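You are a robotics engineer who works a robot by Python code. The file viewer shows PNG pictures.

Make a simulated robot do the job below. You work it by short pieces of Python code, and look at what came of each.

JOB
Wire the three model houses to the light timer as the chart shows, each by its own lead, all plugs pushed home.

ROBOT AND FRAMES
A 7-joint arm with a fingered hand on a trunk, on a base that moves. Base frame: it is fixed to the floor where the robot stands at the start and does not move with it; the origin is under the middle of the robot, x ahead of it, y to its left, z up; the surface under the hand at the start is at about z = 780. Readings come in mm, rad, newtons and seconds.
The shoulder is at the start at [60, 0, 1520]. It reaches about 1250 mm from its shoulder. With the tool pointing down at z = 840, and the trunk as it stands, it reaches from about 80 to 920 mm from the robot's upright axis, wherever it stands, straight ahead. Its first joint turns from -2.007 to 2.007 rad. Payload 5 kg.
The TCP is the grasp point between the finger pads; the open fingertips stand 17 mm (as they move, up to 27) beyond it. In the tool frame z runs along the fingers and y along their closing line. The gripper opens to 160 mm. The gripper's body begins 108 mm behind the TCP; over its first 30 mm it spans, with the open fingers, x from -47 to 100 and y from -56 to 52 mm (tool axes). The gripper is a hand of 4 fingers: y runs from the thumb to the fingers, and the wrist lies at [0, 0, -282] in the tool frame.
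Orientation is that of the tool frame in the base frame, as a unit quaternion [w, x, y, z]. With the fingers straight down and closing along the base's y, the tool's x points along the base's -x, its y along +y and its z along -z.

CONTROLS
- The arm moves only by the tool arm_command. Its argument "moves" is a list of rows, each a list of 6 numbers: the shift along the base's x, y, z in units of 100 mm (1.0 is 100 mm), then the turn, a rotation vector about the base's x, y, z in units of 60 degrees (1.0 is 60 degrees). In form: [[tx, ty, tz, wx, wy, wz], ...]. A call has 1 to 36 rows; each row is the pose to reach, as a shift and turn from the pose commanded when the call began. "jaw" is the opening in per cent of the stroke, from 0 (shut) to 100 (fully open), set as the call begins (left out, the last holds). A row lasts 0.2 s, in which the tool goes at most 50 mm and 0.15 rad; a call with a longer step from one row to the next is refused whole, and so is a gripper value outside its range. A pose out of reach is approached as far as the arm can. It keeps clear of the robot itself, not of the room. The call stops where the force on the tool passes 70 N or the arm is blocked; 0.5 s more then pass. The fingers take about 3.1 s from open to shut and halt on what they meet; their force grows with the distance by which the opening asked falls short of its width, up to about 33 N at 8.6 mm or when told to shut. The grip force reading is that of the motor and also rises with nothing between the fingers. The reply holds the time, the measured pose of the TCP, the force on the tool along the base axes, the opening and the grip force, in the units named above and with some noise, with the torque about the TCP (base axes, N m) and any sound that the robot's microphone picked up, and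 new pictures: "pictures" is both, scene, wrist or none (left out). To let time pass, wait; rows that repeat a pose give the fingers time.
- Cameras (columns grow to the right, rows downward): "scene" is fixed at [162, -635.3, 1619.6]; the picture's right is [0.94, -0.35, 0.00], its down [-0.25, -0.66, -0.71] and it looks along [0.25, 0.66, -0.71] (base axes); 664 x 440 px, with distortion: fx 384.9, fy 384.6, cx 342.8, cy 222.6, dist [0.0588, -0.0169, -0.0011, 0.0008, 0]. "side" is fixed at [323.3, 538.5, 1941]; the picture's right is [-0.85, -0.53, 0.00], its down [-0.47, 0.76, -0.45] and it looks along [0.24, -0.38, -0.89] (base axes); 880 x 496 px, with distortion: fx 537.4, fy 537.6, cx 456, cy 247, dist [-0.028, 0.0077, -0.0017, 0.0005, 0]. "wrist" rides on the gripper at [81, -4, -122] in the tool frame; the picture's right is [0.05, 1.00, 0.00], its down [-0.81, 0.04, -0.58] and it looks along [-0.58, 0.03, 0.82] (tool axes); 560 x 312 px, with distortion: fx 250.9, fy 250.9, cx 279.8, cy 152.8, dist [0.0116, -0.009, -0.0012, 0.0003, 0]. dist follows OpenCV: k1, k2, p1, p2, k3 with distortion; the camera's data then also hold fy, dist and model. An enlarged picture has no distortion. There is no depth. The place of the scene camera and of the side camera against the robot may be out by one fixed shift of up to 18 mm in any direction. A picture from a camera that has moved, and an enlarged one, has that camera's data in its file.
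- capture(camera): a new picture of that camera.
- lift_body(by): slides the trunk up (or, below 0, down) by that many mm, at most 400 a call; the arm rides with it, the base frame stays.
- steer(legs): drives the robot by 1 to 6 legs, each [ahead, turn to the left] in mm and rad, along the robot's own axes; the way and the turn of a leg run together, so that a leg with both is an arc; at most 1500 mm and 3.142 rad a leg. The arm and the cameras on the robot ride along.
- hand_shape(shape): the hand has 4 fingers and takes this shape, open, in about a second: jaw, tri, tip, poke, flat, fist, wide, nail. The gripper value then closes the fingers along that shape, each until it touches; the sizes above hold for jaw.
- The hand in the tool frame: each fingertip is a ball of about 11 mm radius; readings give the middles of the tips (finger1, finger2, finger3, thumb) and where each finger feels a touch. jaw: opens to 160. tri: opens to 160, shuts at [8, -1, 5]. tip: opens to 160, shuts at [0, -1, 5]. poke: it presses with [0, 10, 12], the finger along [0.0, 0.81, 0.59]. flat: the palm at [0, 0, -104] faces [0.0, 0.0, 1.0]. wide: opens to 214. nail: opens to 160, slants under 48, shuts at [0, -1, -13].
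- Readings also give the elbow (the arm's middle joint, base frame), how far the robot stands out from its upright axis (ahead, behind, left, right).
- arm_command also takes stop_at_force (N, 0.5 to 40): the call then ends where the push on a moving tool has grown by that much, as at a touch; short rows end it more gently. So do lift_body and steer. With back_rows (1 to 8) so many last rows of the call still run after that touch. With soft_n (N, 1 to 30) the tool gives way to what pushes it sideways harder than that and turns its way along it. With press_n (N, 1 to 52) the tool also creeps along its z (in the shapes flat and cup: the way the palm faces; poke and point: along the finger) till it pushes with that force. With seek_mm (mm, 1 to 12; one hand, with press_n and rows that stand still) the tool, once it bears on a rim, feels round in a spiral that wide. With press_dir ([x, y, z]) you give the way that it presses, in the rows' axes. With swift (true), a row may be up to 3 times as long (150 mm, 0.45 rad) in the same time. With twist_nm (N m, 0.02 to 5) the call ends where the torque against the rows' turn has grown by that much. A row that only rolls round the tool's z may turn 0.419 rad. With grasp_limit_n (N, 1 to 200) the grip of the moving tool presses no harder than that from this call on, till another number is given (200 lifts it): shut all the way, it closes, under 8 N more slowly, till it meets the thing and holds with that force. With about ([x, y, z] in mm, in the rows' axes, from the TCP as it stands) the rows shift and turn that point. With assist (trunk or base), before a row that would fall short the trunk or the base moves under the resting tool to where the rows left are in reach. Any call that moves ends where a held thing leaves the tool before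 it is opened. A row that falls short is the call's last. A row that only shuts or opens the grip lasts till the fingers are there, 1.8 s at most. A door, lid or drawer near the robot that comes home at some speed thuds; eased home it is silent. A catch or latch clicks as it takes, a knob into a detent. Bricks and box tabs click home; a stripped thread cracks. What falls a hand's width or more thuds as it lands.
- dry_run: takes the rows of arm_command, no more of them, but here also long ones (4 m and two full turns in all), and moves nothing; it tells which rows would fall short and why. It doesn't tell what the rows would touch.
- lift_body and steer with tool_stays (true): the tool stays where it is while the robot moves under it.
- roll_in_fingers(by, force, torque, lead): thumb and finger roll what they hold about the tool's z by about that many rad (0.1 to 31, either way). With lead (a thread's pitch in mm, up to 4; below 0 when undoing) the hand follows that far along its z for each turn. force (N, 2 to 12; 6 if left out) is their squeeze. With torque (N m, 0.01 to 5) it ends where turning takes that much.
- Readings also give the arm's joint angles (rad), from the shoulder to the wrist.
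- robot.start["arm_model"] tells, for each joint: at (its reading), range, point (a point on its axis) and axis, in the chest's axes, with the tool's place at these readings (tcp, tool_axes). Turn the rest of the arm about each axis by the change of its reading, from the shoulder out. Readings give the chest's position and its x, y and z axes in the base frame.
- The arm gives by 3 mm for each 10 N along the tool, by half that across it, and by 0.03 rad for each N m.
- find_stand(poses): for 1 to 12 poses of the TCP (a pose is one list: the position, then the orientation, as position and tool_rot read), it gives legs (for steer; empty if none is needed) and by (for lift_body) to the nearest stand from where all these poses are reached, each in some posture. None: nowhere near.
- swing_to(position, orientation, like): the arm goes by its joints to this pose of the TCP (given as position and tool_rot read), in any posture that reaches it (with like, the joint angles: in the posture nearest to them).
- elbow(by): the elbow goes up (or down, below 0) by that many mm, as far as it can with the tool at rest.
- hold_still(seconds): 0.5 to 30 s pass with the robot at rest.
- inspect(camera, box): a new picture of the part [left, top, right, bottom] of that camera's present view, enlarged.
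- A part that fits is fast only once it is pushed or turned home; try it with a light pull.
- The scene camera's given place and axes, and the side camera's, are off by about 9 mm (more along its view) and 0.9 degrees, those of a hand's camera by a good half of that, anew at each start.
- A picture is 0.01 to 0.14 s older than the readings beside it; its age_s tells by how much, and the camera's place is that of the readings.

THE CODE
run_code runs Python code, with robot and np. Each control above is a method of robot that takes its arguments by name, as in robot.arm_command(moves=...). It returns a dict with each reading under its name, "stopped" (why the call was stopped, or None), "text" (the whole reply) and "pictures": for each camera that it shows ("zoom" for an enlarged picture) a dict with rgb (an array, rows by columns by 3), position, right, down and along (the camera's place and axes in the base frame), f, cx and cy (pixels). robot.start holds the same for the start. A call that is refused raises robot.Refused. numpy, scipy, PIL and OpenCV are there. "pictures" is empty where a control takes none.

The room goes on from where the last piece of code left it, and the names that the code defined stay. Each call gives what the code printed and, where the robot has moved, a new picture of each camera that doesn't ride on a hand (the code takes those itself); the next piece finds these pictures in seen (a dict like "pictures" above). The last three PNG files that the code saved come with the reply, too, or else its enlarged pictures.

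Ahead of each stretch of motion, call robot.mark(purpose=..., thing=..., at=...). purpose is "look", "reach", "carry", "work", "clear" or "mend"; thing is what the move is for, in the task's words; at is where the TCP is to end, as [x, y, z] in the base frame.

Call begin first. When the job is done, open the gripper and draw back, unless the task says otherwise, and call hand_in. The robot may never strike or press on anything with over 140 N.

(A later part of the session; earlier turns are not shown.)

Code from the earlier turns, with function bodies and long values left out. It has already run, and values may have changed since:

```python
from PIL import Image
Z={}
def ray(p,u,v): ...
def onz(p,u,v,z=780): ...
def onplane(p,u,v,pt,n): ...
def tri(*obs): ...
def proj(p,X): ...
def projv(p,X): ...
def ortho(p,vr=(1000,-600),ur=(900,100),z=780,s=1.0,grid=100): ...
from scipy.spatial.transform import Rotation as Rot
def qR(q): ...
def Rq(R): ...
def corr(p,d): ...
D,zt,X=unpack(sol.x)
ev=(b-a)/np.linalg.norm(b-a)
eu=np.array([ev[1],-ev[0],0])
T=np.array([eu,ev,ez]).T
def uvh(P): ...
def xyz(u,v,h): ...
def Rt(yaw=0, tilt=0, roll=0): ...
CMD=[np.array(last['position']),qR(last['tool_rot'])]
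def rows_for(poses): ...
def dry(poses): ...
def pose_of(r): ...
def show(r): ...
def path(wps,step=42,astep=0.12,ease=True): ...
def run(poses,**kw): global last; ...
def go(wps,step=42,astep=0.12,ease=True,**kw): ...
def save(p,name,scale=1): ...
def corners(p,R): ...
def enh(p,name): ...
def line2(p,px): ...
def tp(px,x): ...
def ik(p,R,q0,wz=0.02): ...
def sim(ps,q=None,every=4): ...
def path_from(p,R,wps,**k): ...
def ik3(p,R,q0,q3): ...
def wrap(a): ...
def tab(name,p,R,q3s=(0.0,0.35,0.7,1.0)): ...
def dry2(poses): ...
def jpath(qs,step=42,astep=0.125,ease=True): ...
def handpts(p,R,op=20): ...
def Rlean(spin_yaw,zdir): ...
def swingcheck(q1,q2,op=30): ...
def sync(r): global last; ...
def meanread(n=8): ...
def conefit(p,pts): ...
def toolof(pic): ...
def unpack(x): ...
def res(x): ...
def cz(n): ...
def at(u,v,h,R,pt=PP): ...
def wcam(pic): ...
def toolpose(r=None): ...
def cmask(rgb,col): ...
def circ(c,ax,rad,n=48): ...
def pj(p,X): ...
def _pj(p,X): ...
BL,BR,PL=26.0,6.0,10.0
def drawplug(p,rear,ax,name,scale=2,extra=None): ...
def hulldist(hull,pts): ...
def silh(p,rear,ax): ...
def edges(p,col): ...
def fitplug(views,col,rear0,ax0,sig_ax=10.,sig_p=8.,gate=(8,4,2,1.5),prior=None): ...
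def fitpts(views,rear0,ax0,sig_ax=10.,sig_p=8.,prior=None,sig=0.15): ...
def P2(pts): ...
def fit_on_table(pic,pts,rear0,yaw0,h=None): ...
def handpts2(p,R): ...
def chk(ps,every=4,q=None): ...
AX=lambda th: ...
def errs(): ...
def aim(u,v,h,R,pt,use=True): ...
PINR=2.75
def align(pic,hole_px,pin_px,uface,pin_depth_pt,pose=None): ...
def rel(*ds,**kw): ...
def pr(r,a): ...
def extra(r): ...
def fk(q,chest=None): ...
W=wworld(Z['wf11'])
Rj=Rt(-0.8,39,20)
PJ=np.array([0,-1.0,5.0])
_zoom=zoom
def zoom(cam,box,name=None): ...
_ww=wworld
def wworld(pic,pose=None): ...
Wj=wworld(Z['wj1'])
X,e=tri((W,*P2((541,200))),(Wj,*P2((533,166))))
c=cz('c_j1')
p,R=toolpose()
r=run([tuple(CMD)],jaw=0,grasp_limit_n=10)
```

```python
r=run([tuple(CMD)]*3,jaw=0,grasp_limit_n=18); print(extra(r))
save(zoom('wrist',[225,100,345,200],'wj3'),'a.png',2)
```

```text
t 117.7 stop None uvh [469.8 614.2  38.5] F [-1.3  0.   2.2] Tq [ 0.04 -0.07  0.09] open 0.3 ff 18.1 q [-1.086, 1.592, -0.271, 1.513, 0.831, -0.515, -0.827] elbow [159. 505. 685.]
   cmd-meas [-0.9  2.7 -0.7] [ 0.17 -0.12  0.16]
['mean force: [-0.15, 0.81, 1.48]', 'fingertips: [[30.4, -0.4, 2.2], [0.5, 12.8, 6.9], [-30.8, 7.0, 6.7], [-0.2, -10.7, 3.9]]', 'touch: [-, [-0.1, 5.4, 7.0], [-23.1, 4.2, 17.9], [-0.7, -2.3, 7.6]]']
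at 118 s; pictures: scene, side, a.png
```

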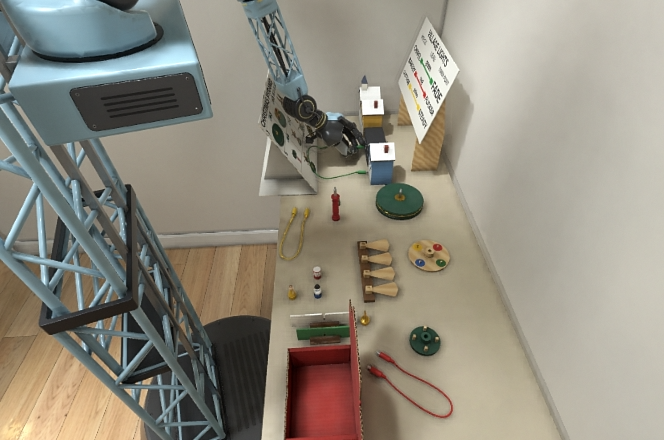

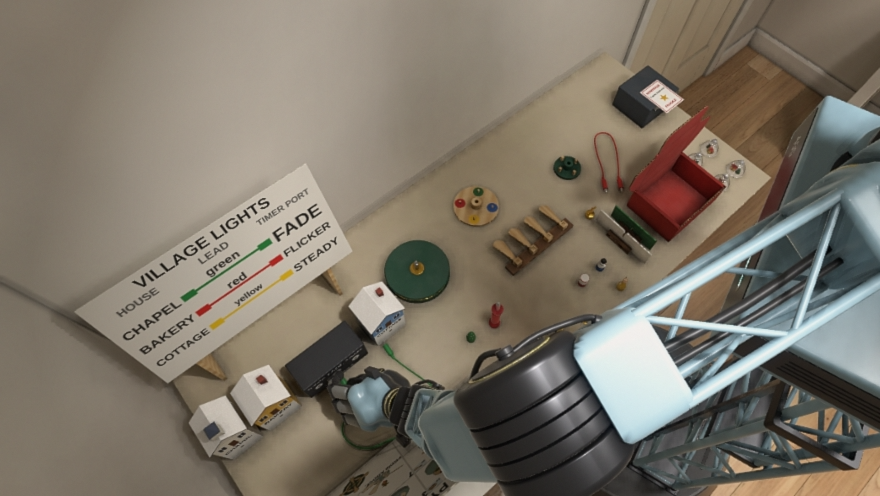

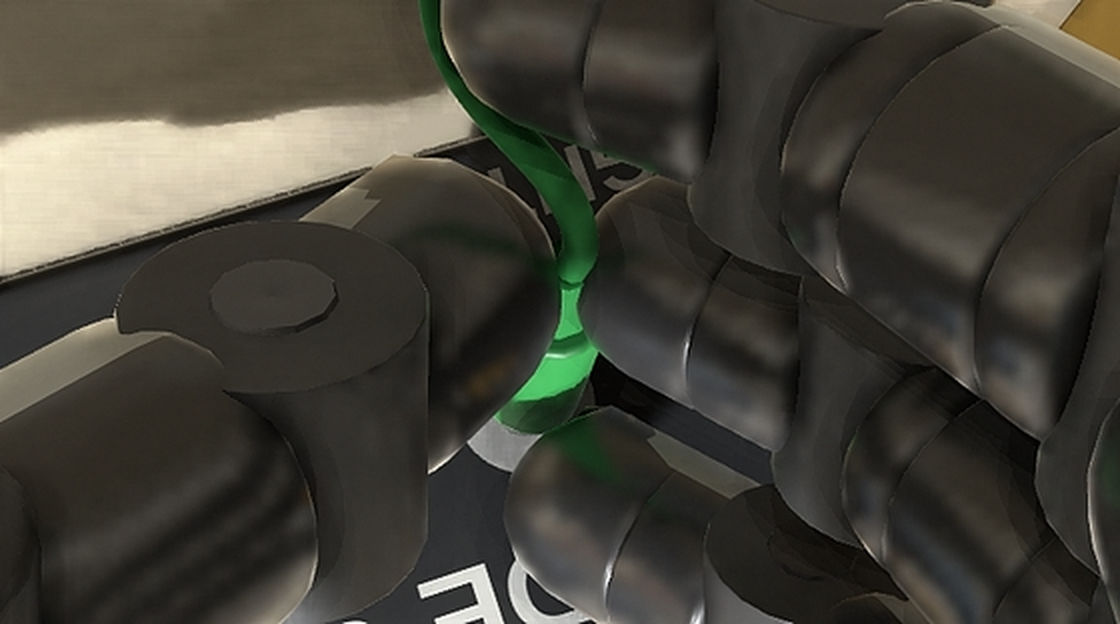

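```python
robot.mark(purpose='mend',thing='green lead plug in FADE',at=list(map(float,CMD[0])))
PJ2=np.array([0,1.3,6.8])
Rj=Rt(-0.8,44.5,20)
p,R=toolpose(); neck=uvh(p+R@np.array([-0.5,-1.3,6.6])); print('neck',neck)
tg=aim(neck[0],neck[1],neck[2]+0.5,Rj,PJ2)
r=run([tuple(CMD)]*2+path([tg],step=2,astep=0.03,ease=False),jaw=7); print(extra(r))
r=run([tuple(CMD)],jaw=0,grasp_limit_n=18); print(extra(r))
save(zoom('wrist',[225,100,345,200],'wj4'),'a.png',2); save(zoom('scene',[300,120,390,180],'c_j2'),'b.png')
```

```text
neck [473.58 614.61  34.36]
t 120.1 stop None uvh [469.3 610.7  37.9] F [ 0.5 -0.5  0.7] Tq [0.01 0.03 0.  ] open 12.8 ff 0.1 q [-1.15, 1.634, -0.307, 1.487, 0.993, -0.55, -0.88] elbow [132. 507. 667.]
   cmd-meas [-0.7  3.7 -0.4] [-0.06 -0.47  0.42]
['fingertips: [[30.6, 16.3, 5.7], [-0.4, 15.8, 5.9], [-29.7, 16.3, 6.0], [0.1, -18.4, 4.0]]']
t 121.2 stop None uvh [468.6 611.4  39. ] F [0.1 0.8 3.8] Tq [0.02 0.16 0.09] open 0.0 ff 6.4 q [-1.15, 1.634, -0.307, 1.489, 0.993, -0.553, -0.878] elbow [126. 510. 665.]
   cmd-meas [ 0.1  3.  -1.5] [-0.21 -0.26  0.26]
['mean force: [0.34, 0.26, 1.18]', 'fingertips: [[29.2, 5.9, 6.5], [0.0, 15.5, 6.4], [-29.7, 4.8, 6.9], [0.5, -13.2, 3.0]]', 'touch: [-, -, [-24.4, 2.5, 18.8], [-2.1, -2.2, 6.9]]']
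at 121 s; pictures: scene, side, a.png, b.png
```

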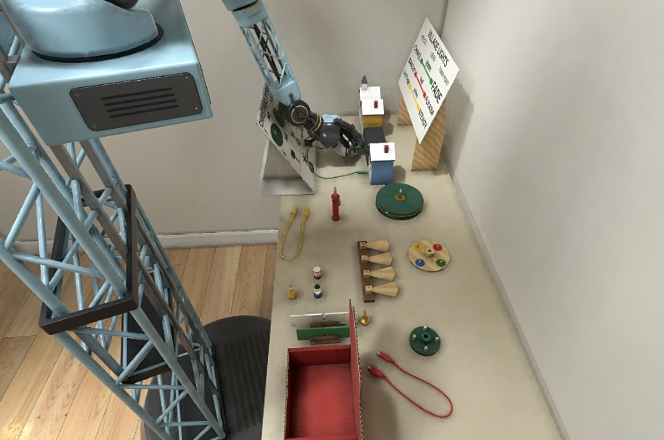

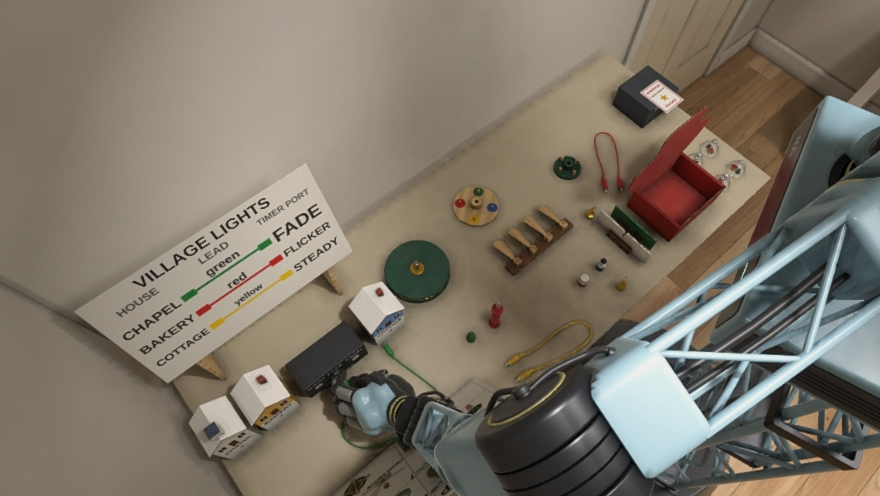

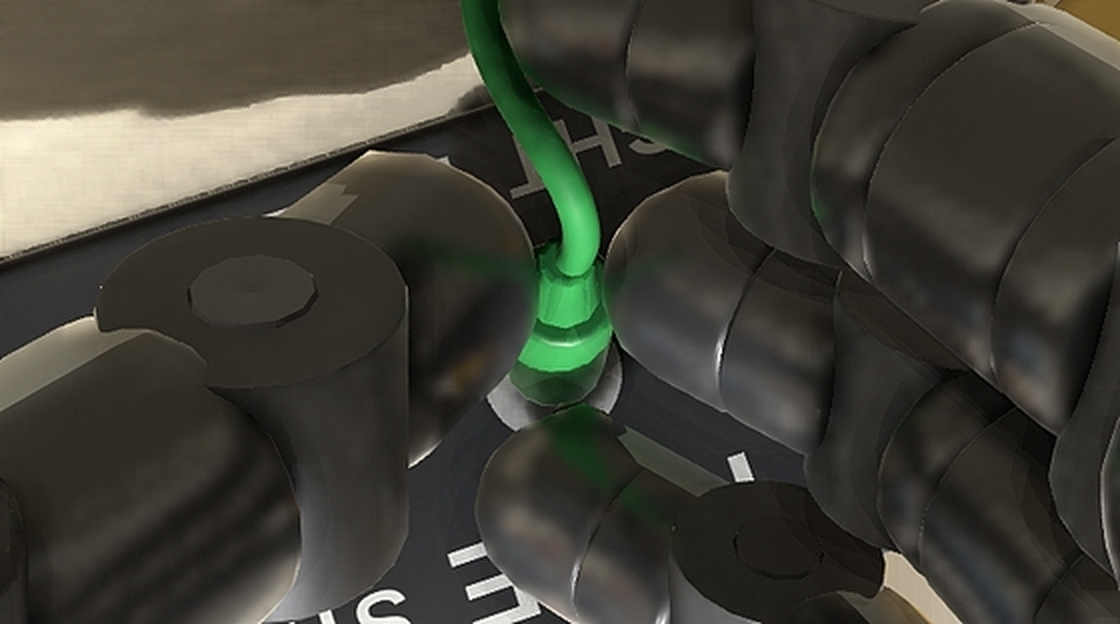

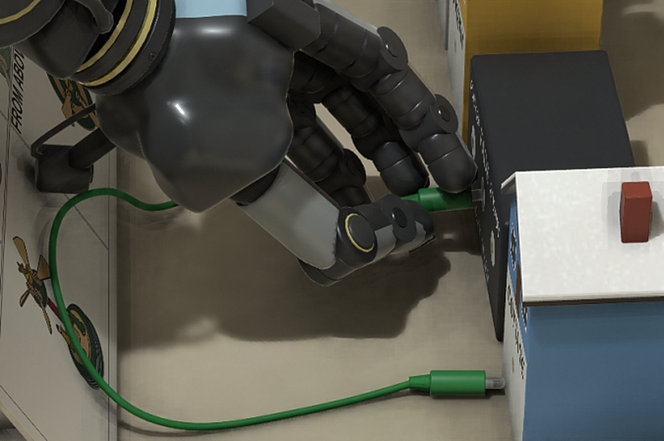

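```python
r=robot.hold_still(seconds=0.8); last=r; show(r); print(extra(r))
save(zoom('wrist',[225,100,345,200],'wj4'),'a.png',2); save(zoom('scene',[335,130,385,170],'c_j2'),'b.png')
```

```text
t 122.2 stop None uvh [468.4 613.8  37.9] F [-0.1 -1.5 -1.2] Tq [-0.    0.08  0.04] open 0.0 ff 7.9 q [-1.15, 1.634, -0.307, 1.487, 0.991, -0.553, -0.878] elbow [126. 510. 665.]
['mean force: [0.37, -0.71, 0.91]', 'fingertips: [[29.5, 3.3, 5.2], [0.1, 17.2, 7.3], [-30.8, 1.0, 3.6], [0.0, -9.5, 2.8]]', 'touch: [-, [-2.4, 9.0, 8.9], -, [-0.8, 0.6, 7.0]]']
at 122 s; pictures: scene, side, a.png, b.png
```

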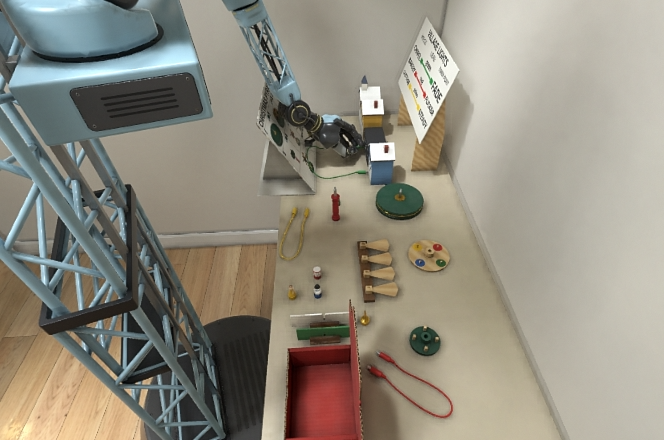

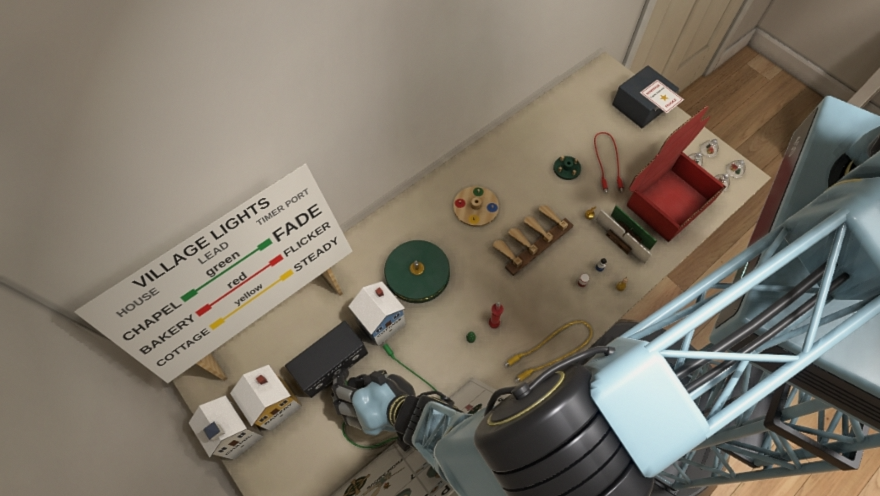

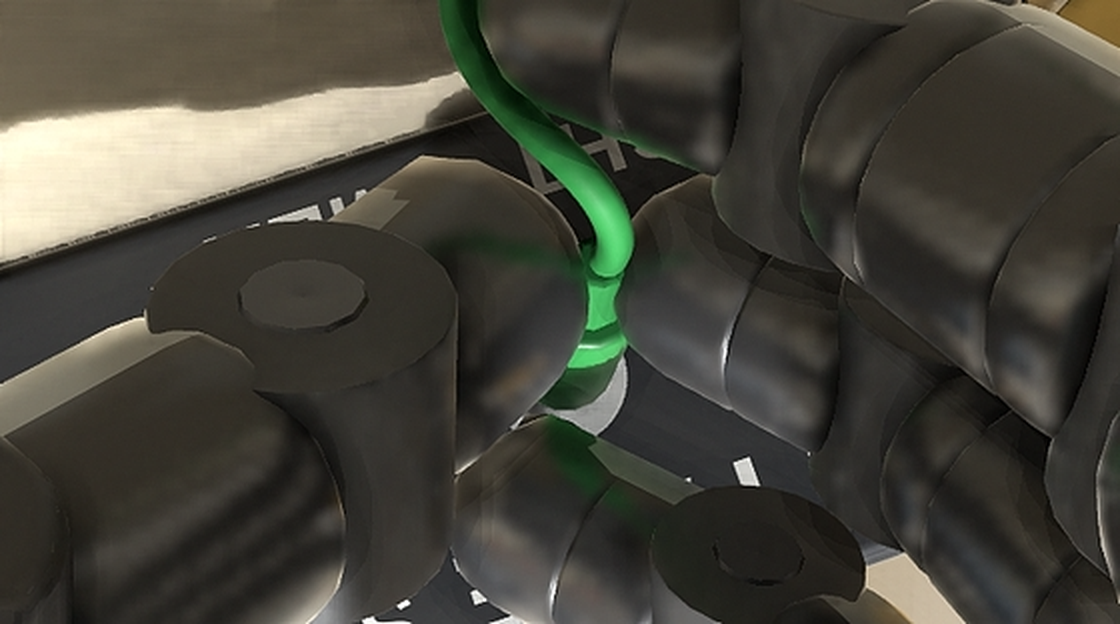

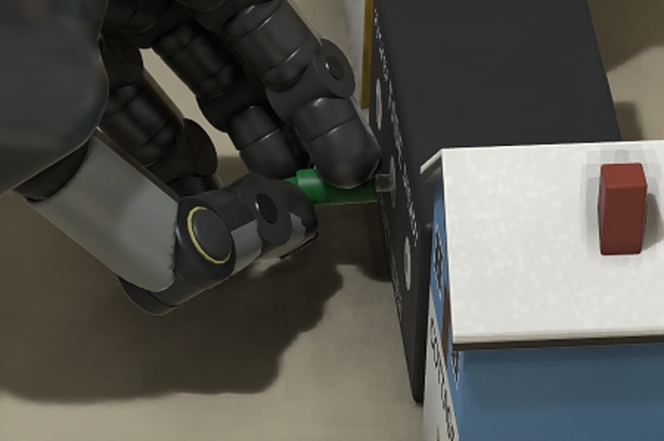

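```python
REF=zoom('wrist',[250,120,320,190],'wj5'); save(REF,'r.png',2)
p,R=toolpose(); W=wworld(REF); 
hole_t=R.T@(onplane(wworld(Z['wj4']),*P2((557,367)),xyz(510.8,0,0),eu)-p); print('hole in tool',hole_t,uvh(p+R@hole_t))
robot.mark(purpose='carry',thing='green lead plug to the chapel',at=list(map(float,at(505,844,37,Rj,hole_t))))
r=rel([-7,0,0],step=2.5,ease=False,stop_at_force=15); print(extra(r))
save(zoom('wrist',[250,120,320,190],'wj6'),'a.png',2); save(zoom('scene',[335,130,385,170],'c_j2'),'b.png')
```

```text
hole in tool [-28.69   2.62  31.33] [510.8  615.1   36.91]
t 123.3 stop None uvh [461.7 614.   37.5] F [-1.3  0.1  2.1] Tq [ 0.03  0.05 -0.02] open 0.0 ff 13.4 q [-1.157, 1.63, -0.3, 1.492, 0.993, -0.553, -0.876] elbow [126. 511. 670.]
   cmd-meas [-0.1  0.4 -0. ] [-0.38 -0.74  0.12]
['fingertips: [[29.5, -0.1, 3.5], [-0.2, 17.4, 8.8], [-29.6, -4.2, 2.2], [-0.3, -4.9, 1.6]]', 'touch: [[37.4, -2.7, 16.4], [0.4, 9.5, 9.0], -, [-0.1, 3.3, 5.6]]']
at 123 s; pictures: scene, side, r.png, a.png, b.png
```

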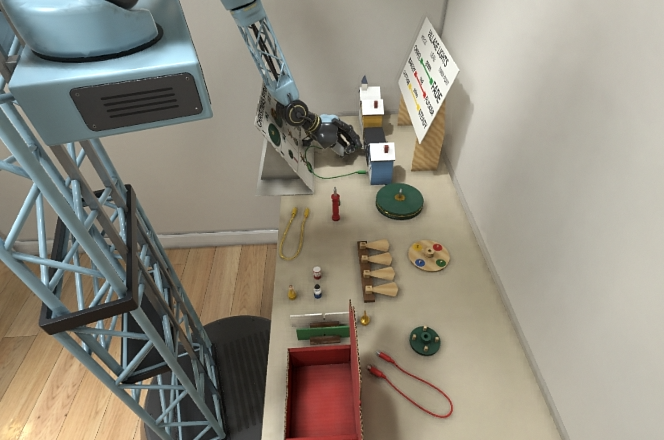

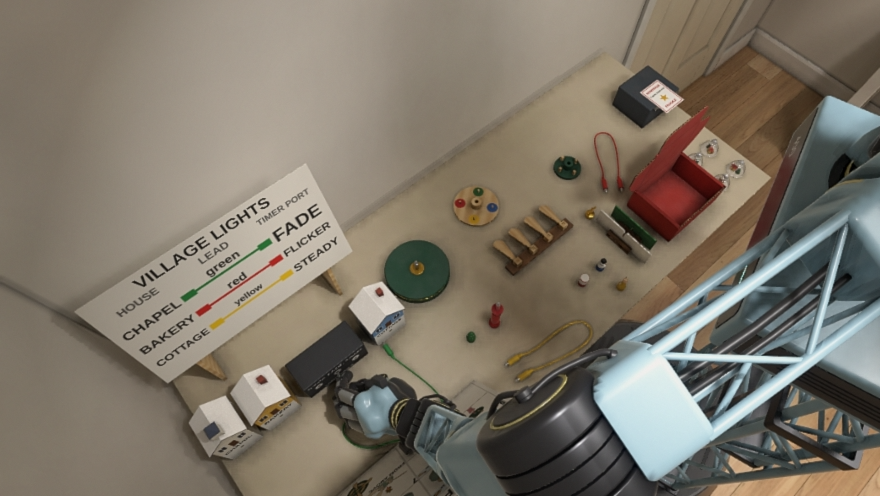

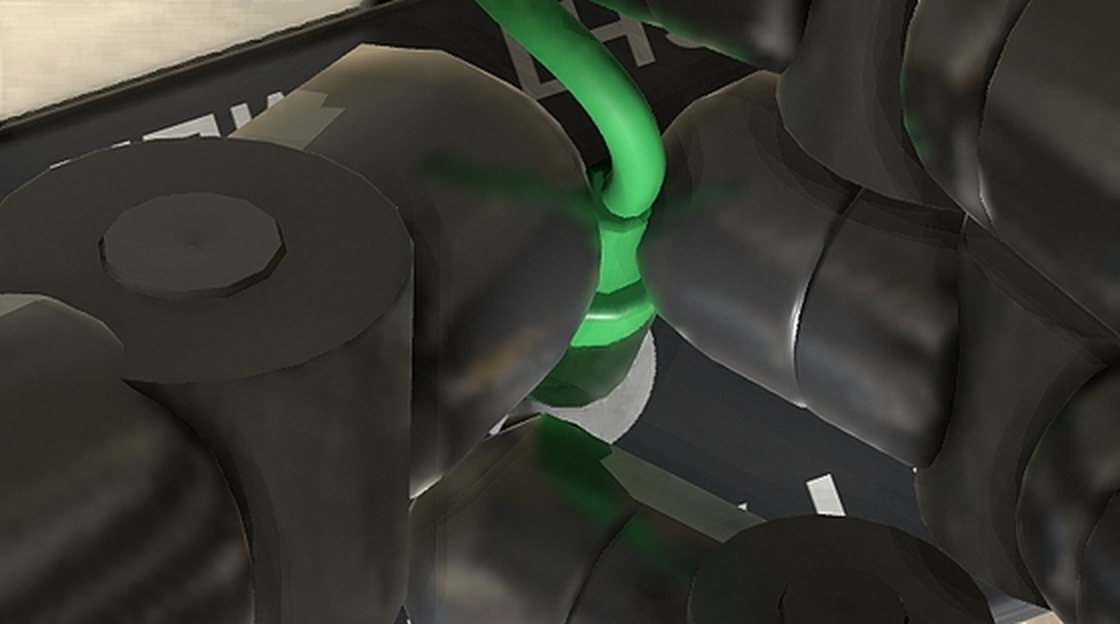

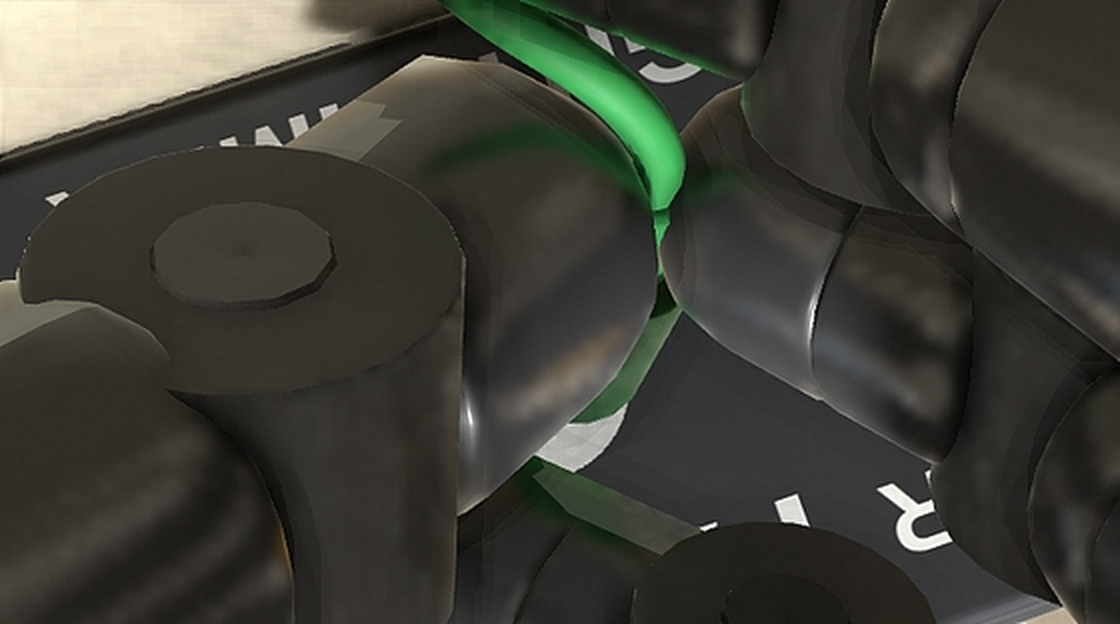

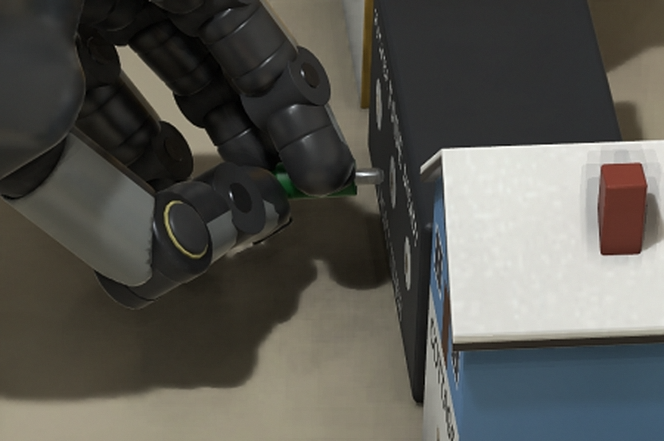

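```python
save(zoom('scene',[240,60,400,210],'c_st5'),'a.png')
Image.fromarray(((Z['c_st5']['rgb'].astype(float)+Z['c_st4']['rgb'])/2).astype(np.uint8)).save('b.png')
```

```text
at 123 s; pictures: a.png, b.png
```

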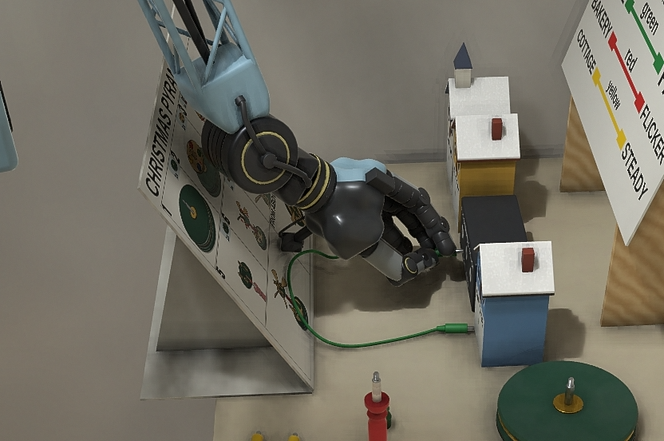

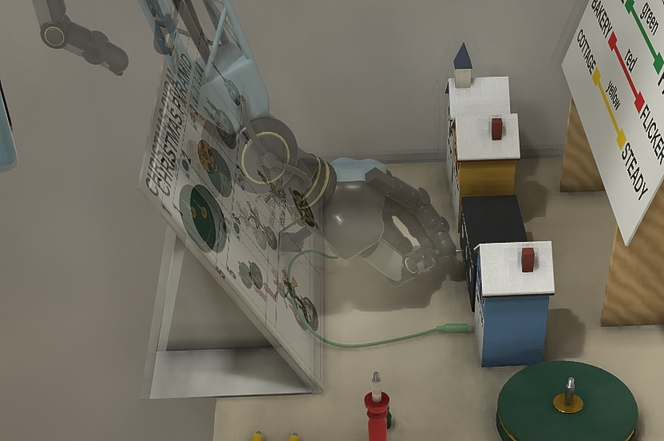

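```python
c=cz('c_st5'); print('stand',uvh(onz(c,313,393,zt+1)),uvh(onz(c,141,399,zt+1)))
p,R=toolpose(); w=wcam(Z['wj6']); cj=cz('c_j2')
neck=np.array([0.1,6.4,7.3])
def inhand(pic,pts,neck,dn,ax0,scene=None,sig_ax=10):
    w=wcam(pic); p,R=pic['pose']
    def pr(r,a):
        out=[(r-a*dn-neck)/np.array([1.0,0.6,1.0])]
        if scene: out.append((pj(scene[0],p+R@(r+a*(BL+PL-PINR))+scene[2])-scene[1])/3)
        return np.concatenate(out)
    rear,ax,e=fitpts([(w,P2(pts))],neck+dn*ax0,ax0,sig_ax=sig_ax,prior=pr)
    print('rear',rear,'theta',np.degrees(np.arcsin(ax[2])).round(1),'skew',np.degrees(np.arcsin(ax[1])).round(1),'tip',rear+ax*(BL+PL),'res',e.max(),'world ax',T.T@R@ax,'tip uvh',uvh(p+R@(rear+ax*(BL+PL))))
    return rear,ax,w
rear,ax,w=inhand(Z['wj6'],[(680,315),(655,360),(627,403),(600,420),(580,423)],neck,7.5,AX(44.5)); drawplug(w,rear,ax,'z.png')
print('scene pin',uvh(onplane(cj,376,176,xyz(0,613,0),ev)),'hole',uvh(onplane(cj,393,183,xyz(0,616,0),ev)))
```

```text
stand [315.92 404.93   1.  ] [124.78 410.16   1.  ]
rear [-5.8   5.73 11.93] theta 36.7 skew -3.5 tip [-34.57   3.55  33.45] res 0.7 world ax [ 0.99 -0.12  0.09] tip uvh [508.84 616.31  38.91]
scene pin [504.78 613.    36.56] hole [510.93 616.    31.39]
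at 123 s; pictures: z.png
```

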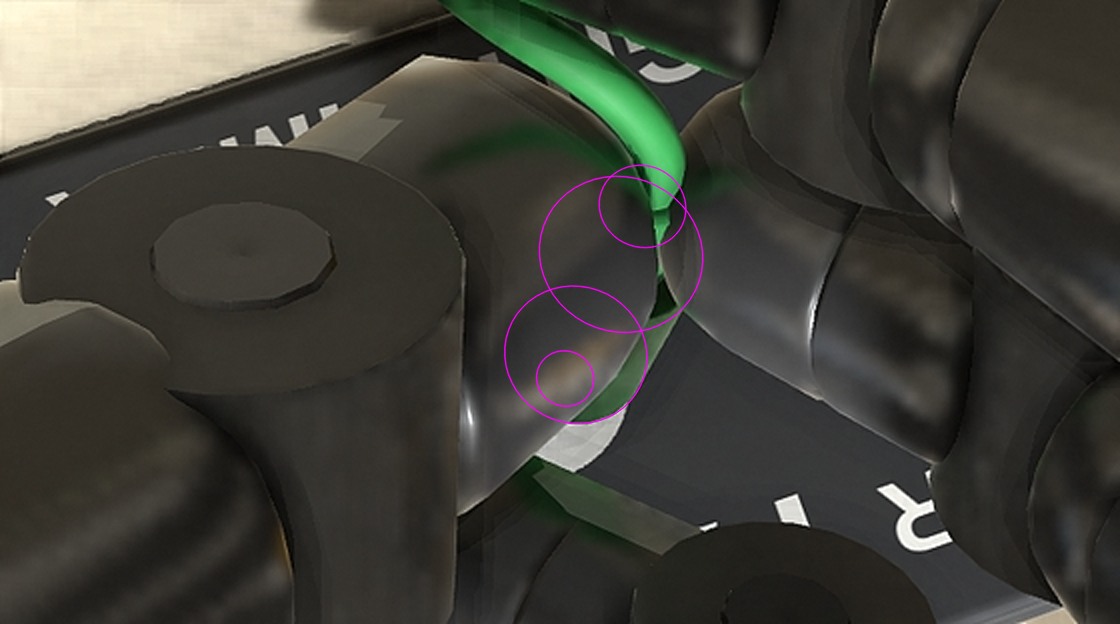

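```python
NS=T@np.array([np.cos(np.radians(-0.8)),np.sin(np.radians(-0.8)),0])
def Ralign(ax,roll,flip=False):
    th=np.degrees(np.arctan2(ax[2],abs(ax[0])))
    R=Rt(179.2,-th,-roll) if flip else Rt(-0.8,th,roll)
    a=R@ax; c=np.cross(a,NS); return Rot.from_rotvec(c/np.linalg.norm(c)*np.arcsin(np.linalg.norm(c))).as_matrix()@R
tipt=rear+ax*(BL+PL); AXT=ax
Rc=Ralign(ax,25); print(T.T@Rc)
wps=[aim(500,630,70,Ralign(ax,21),tipt),aim(496,760,80,Rc,tipt),aim(500,842,56,Rc,tipt)]
ps=path(wps,step=28); q=chk(ps,every=3)
robot.mark(purpose='carry',thing='green lead plug to the chapel',at=list(map(float,at(510,845,36,Rc,tipt))))
r=run(ps); print(extra(r))
save(zoom('wrist',[215,90,355,210],'wc1'),'a.png',2); save(zoom('scene',[325,90,385,140],'c_c1'),'b.png'); save(zoom('side',[200,400,290,480],'s_c1'),'c.png')
```

```text
[[-0.8  -0.05  0.6 ]
 [ 0.22  0.91  0.36]
 [-0.56  0.42 -0.71]]
0 [459. 616.  50.] [-1.14  1.6  -0.29  1.53  0.91 -0.56 -0.84] 0.0 u 213.0 482.0 elb [133. 511. 686.]
3 [449. 676.  80.] [-1.11  1.53 -0.25  1.51  0.78 -0.51 -0.83] 0.0 u 222.0 470.0 elb [149. 511. 721.]
6 [449. 756.  82.] [-1.16  1.59 -0.32  1.3   1.01 -0.39 -0.98] 0.0 u 222.0 470.0 elb [124. 513. 694.]
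9 [453. 826.  62.] [-1.12  1.69 -0.29  1.    1.48 -0.35 -1.51] 0.0 u 225.0 473.0 elb [143. 502. 642.]
10 [453. 835.  58.] [-1.1   1.71 -0.26  0.96  1.53 -0.37 -1.59] 0.0 u 226.0 473.0 elb [150. 499. 634.]
t 126.6 stop None uvh [454.  833.3  56.8] F [ 1.2  0.5 -0.6] Tq [-0.04  0.02  0.04] open 0.0 ff 7.7 q [-1.08, 1.691, -0.216, 0.967, 1.494, -0.394, -1.602] elbow [159. 496. 633.]
   cmd-meas [-0.6  1.5  1.4] [ 0.28 -0.09  0.27]
['fingertips: [[29.2, -1.0, 4.7], [-0.6, 17.8, 8.8], [-29.9, -1.9, 4.3], [-0.5, -5.0, 2.5]]', 'touch: [-, [0.7, 9.8, 9.4], -, [1.0, 4.3, 7.7]]']
at 127 s; pictures: scene, side, a.png, b.png, c.png
```

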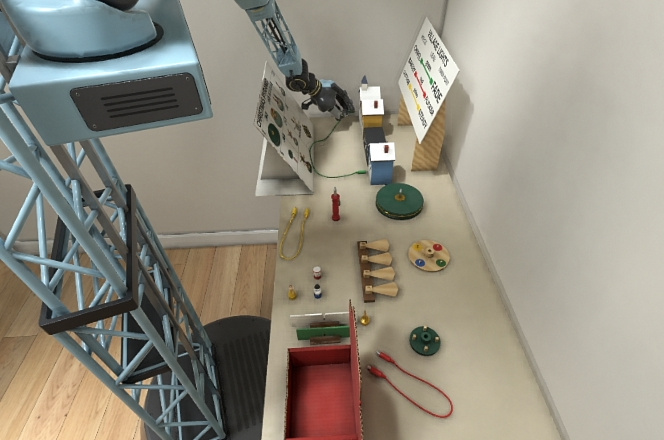

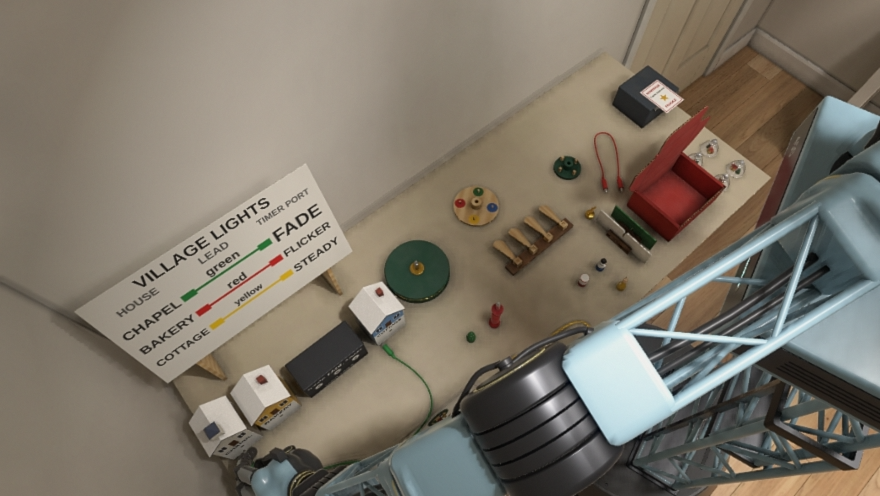

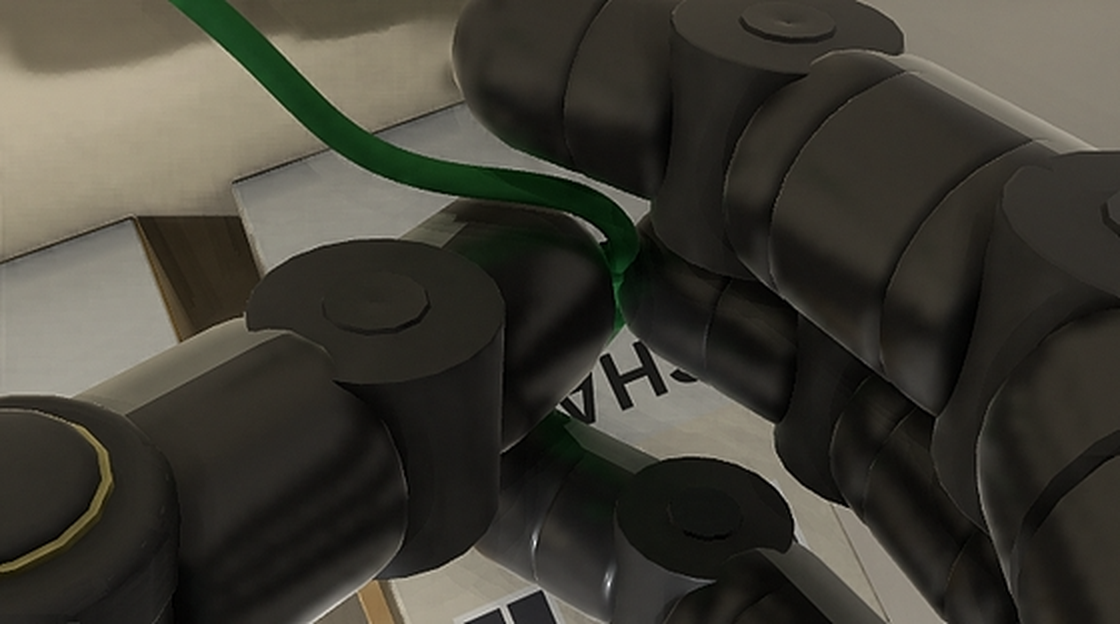

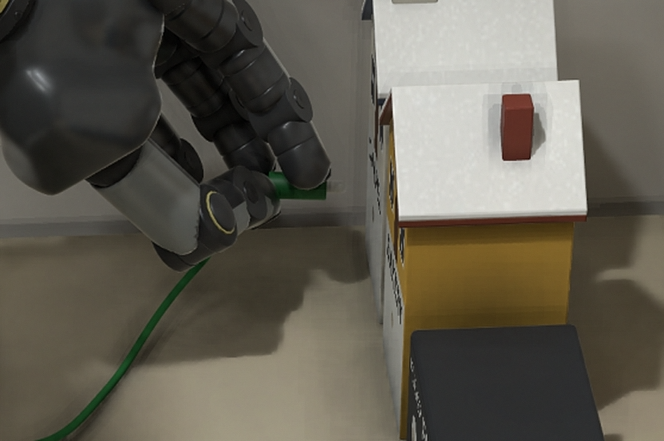

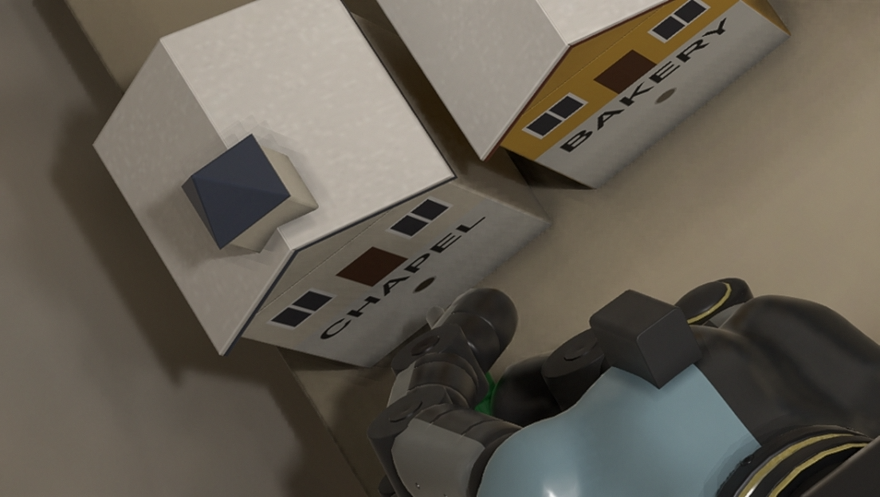

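```python
def bright(p,name,g=0.6,k=320,scale=1):
    im=np.clip((p['rgb']/255.)**g*k,0,255).astype(np.uint8); im=Image.fromarray(im)
    im.resize((int(im.width*scale),int(im.height*scale)),Image.LANCZOS).save(name)
bright(zoom('scene',[340,103,368,128],'c_c2'),'a.png',1,300); bright(zoom('side',[222,438,258,472],'s_c2'),'b.png'); bright(zoom('wrist',[255,125,315,185],'wc2'),'c.png',scale=2)
```

```text
at 127 s; pictures: a.png, b.png, c.png
```

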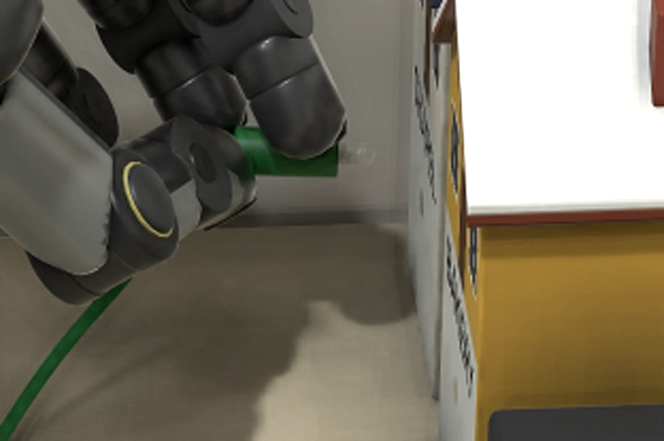

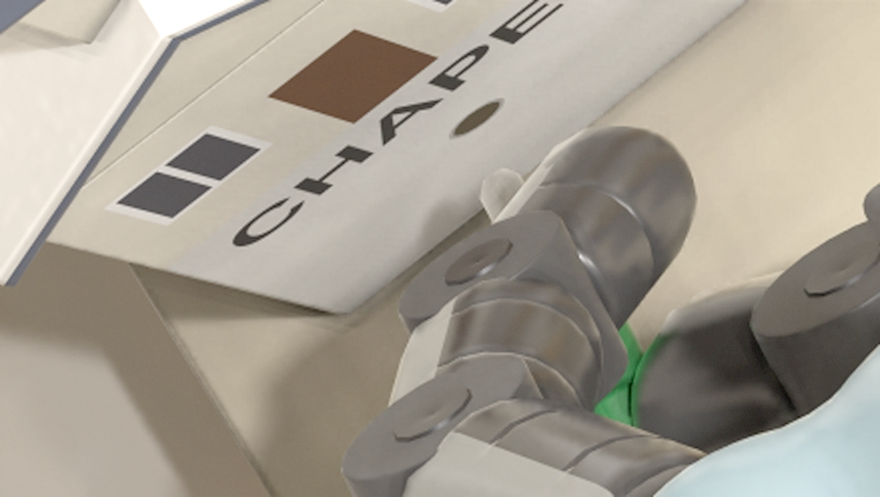

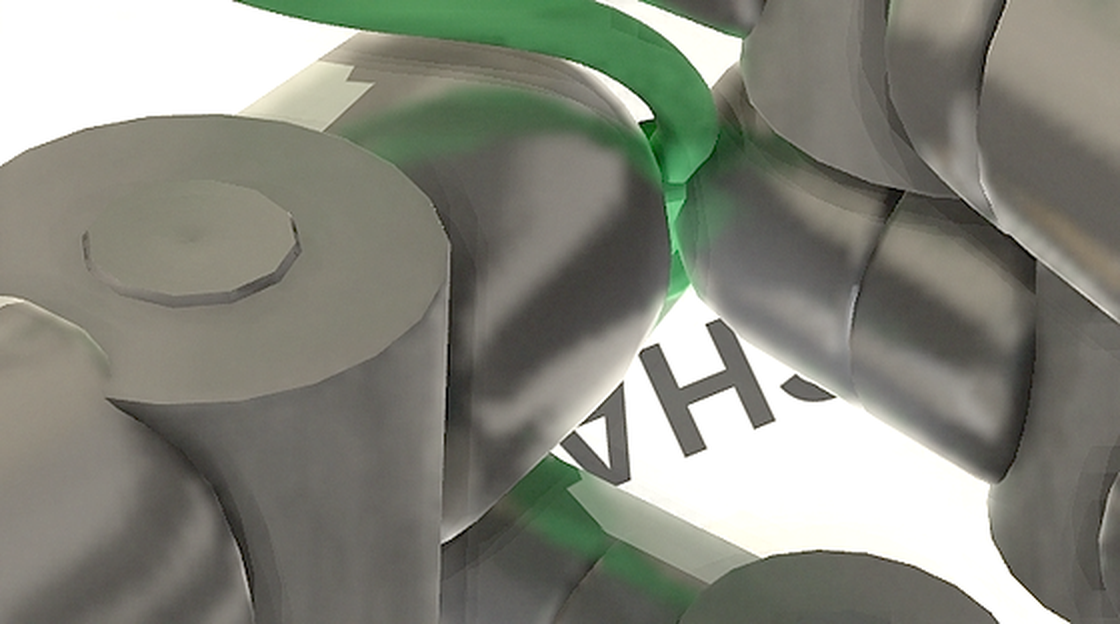

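```python
c=cz('c_c2'); s=cz('s_c2')
pin,e1=tri((c,366,154),(s,503,190)); sock,e2=tri((c,421,212),(s,477,118)); print(uvh(pin),e1,uvh(sock),e2,'delta',T.T@(sock-pin))
p,R=toolpose(); neck=p+R@np.array([0.8,7.0,8.5]); print('neck(arm)',uvh(neck))
rr,e3=tri((c,243,152),(s,606,374)); print('rear',uvh(rr),e3,T.T@(pin-rr)/np.linalg.norm(pin-rr),np.linalg.norm(pin-rr))
# barrel's lower edge in the scene picture
a_,b_=onplane(c,258,174,pin,ev),onplane(c,337,177,pin,ev); d=T.T@(b_-a_); print('slope',np.degrees(np.arctan2(d[2],d[0])))
print('dir from neck',T.T@(pin-neck)/np.linalg.norm(pin-neck),np.linalg.norm(pin-neck))
t3=p+R@np.array(last['fingertips'][2]); print('f3 arm',uvh(t3),'seen',uvh(tri((c,302,118),(s,622,200))[0]))
```

```text
[499.12 846.2   43.06] [1.0599401404007882, 1.0599401404005997] [514.4  847.83  25.24] [1.7732564664582895, 1.773256466458333] delta [ 15.28   1.63 -17.83]
neck(arm) [457.12 843.04  54.74]
rear [468.53 847.43  44.65] [1.7388156553740093, 1.7388156553739254] [ 1.   -0.04 -0.05] 30.6568367343507
slope -5.18269339833634
dir from neck [ 0.96  0.07 -0.27] 43.71204498677267
f3 arm [479.22 826.77  71.66] seen [481.37 830.42  62.91]
at 127 s; pictures: none, as the robot has not moved
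```

```python
def about(ptw,rotv,d):
    dR=Rot.from_rotvec(np.radians(T@np.array(rotv,float))).as_matrix()
    return ptw+dR@(CMD[0]-ptw)+T@np.array(d,float), dR@CMD[1]
pinw=xyz(497,842.6,51.8)
tg=about(pinw,(0,-3.0,0),(9.3,1.6,-17.8))
r=go([tg],step=8); print(extra(r))
bright(zoom('scene',[343,106,368,128],'c_c3'),'a.png',1,300); bright(zoom('side',[222,436,252,466],'s_c3'),'b.png'); bright(zoom('wrist',[255,125,315,185],'wc2'),'c.png',g=1,k=255,scale=2)
```

```text
t 129.4 stop None uvh [462.1 835.1  37.6] F [-0.2  0.  -0.5] Tq [ 0.03  0.03 -0.02] open 0.0 ff 8.5 q [-0.876, 1.765, 0.19, 0.866, 1.171, -0.651, -1.747] elbow [234. 462. 604.]
   cmd-meas [0.3 1.3 0.5] [ 0.12 -0.2   0.42]
['fingertips: [[29.2, -1.0, 4.7], [-0.6, 17.8, 8.8], [-30.2, -1.3, 5.3], [-0.5, -5.0, 2.5]]', 'touch: [-, [1.1, 9.8, 8.7], -, [0.8, 4.2, 8.0]]']
at 129 s; pictures: scene, side, a.png, b.png, c.png
```

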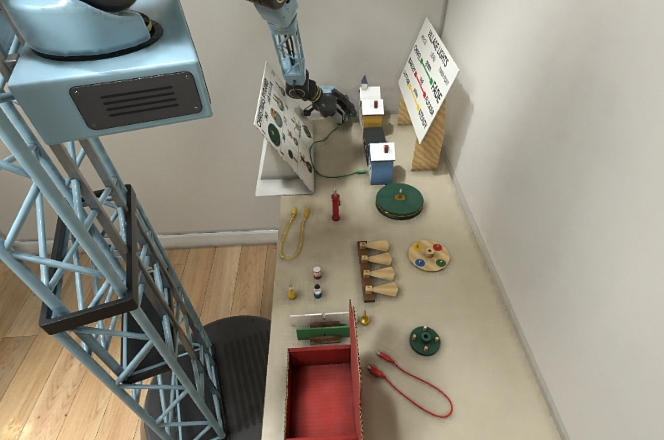

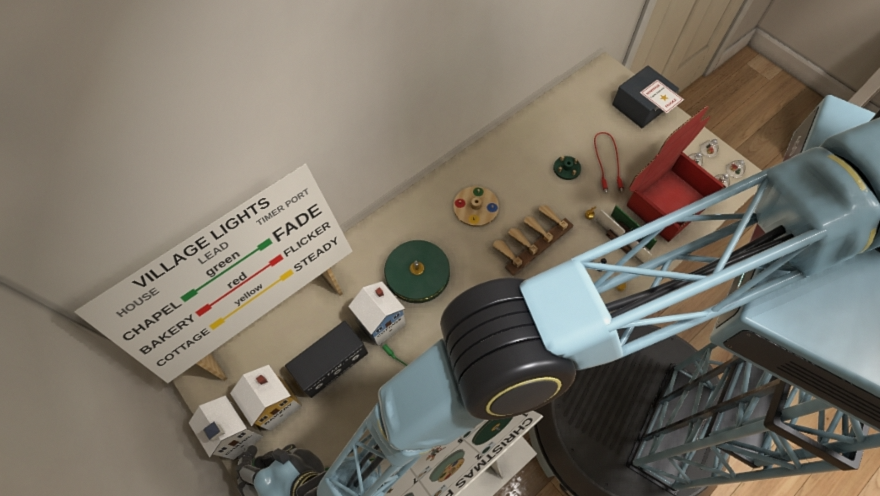

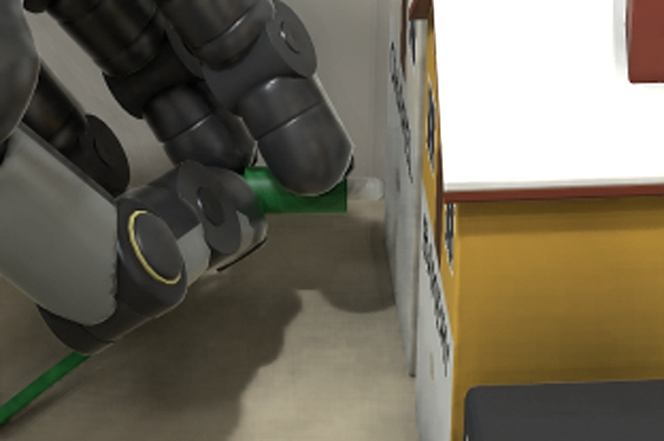

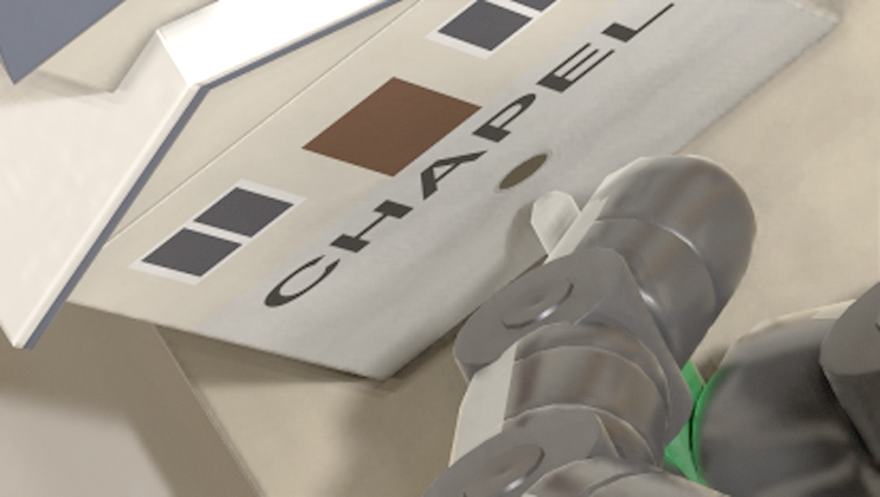

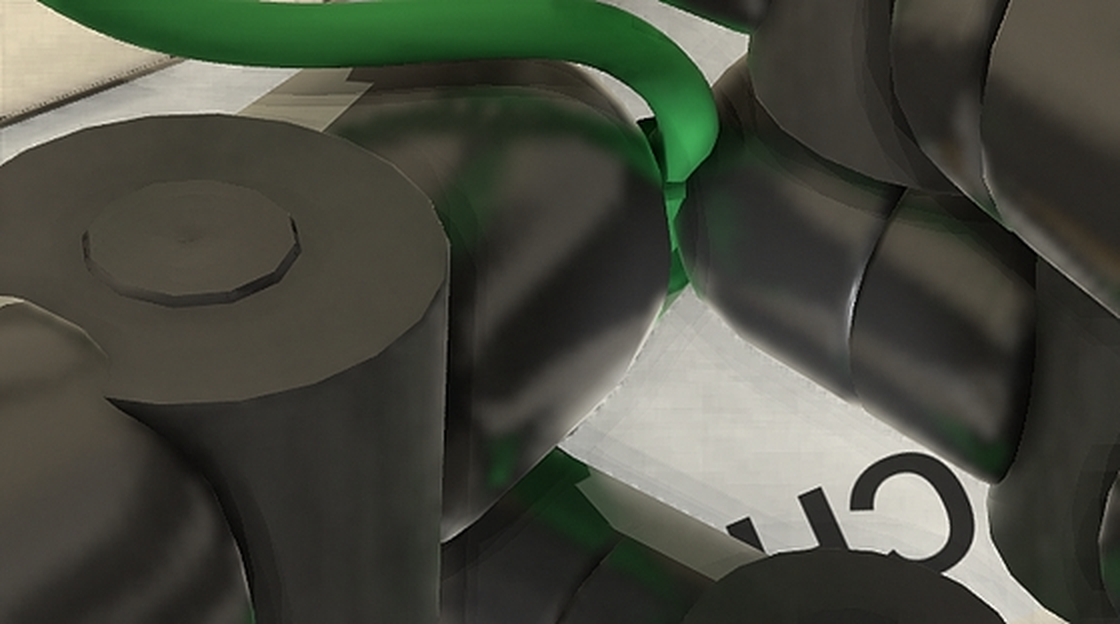

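```python
c=cz('c_c3'); s=cz('s_c3')
pin,e1=tri((c,374,188),(s,553,212)); sock,e2=tri((c,397,185),(s,523,171)); d=T.T@(sock-pin); print(uvh(pin),e1,uvh(sock),e2,'delta',d)
a_,b_=onplane(c,266,212,pin,ev),onplane(c,346,211,pin,ev); dd=T.T@(b_-a_); print('slope',np.degrees(np.arctan2(dd[2],dd[0])))
save(zoom('scene',[240,60,400,210],'c_st6'),'c.png')
lat=np.array([0,d[1]+0.014*d[0],d[2]]); print(lat)
if np.linalg.norm(lat)<4:
    robot.mark(purpose='work',thing='green lead plug into the chapel',at=list(map(float,CMD[0]+T@(lat+[d[0]+7,0,0]))))
    r=rel(lat+[1,0,0],lat+[d[0]+4,-0.15,0],step=1.6,ease=False,stop_at_force=4); print(extra(r))
    bright(zoom('scene',[343,106,368,128],'c_c4'),'a.png',1,300); bright(zoom('side',[222,436,252,466],'s_c4'),'b.png')
```

```text
[507.92 847.56  25.63] [1.2916180398200283, 1.2916180398202421] [514.24 847.69  26.28] [1.7208331664609369, 1.7208331664606602] delta [6.32 0.13 0.65]
slope -2.0427959700572944
[0.   0.22 0.65]
t 131.6 stop stopped in row 7: the force on the tool changed by as much as was asked; the commanded pose now lies on the row's line, as far along as the tool got uvh [470.8 835.9  38.7] F [-2.4 -1.1  0.3] Tq [0.01 0.01 0.02] open 0.0 ff 17.5 q [-0.857, 1.77, 0.216, 0.85, 1.155, -0.654, -1.772] elbow [241. 463. 598.]
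   cmd-meas [0. 0. 0.] [0. 0. 0.]
['fingertips: [[30.2, -3.6, 3.0], [-1.1, 20.0, 9.7], [-30.1, -6.0, 2.6], [-0.5, -3.0, 2.1]]', 'touch: [-, [1.0, 10.6, 8.8], -, [0.5, 5.5, 6.8]]', "stopped in row 7: the force on the tool changed by as much as was asked; the commanded pose now lies on the row's line, as far along as the tool got"]
at 132 s; pictures: scene, side, c.png, a.png, b.png
```

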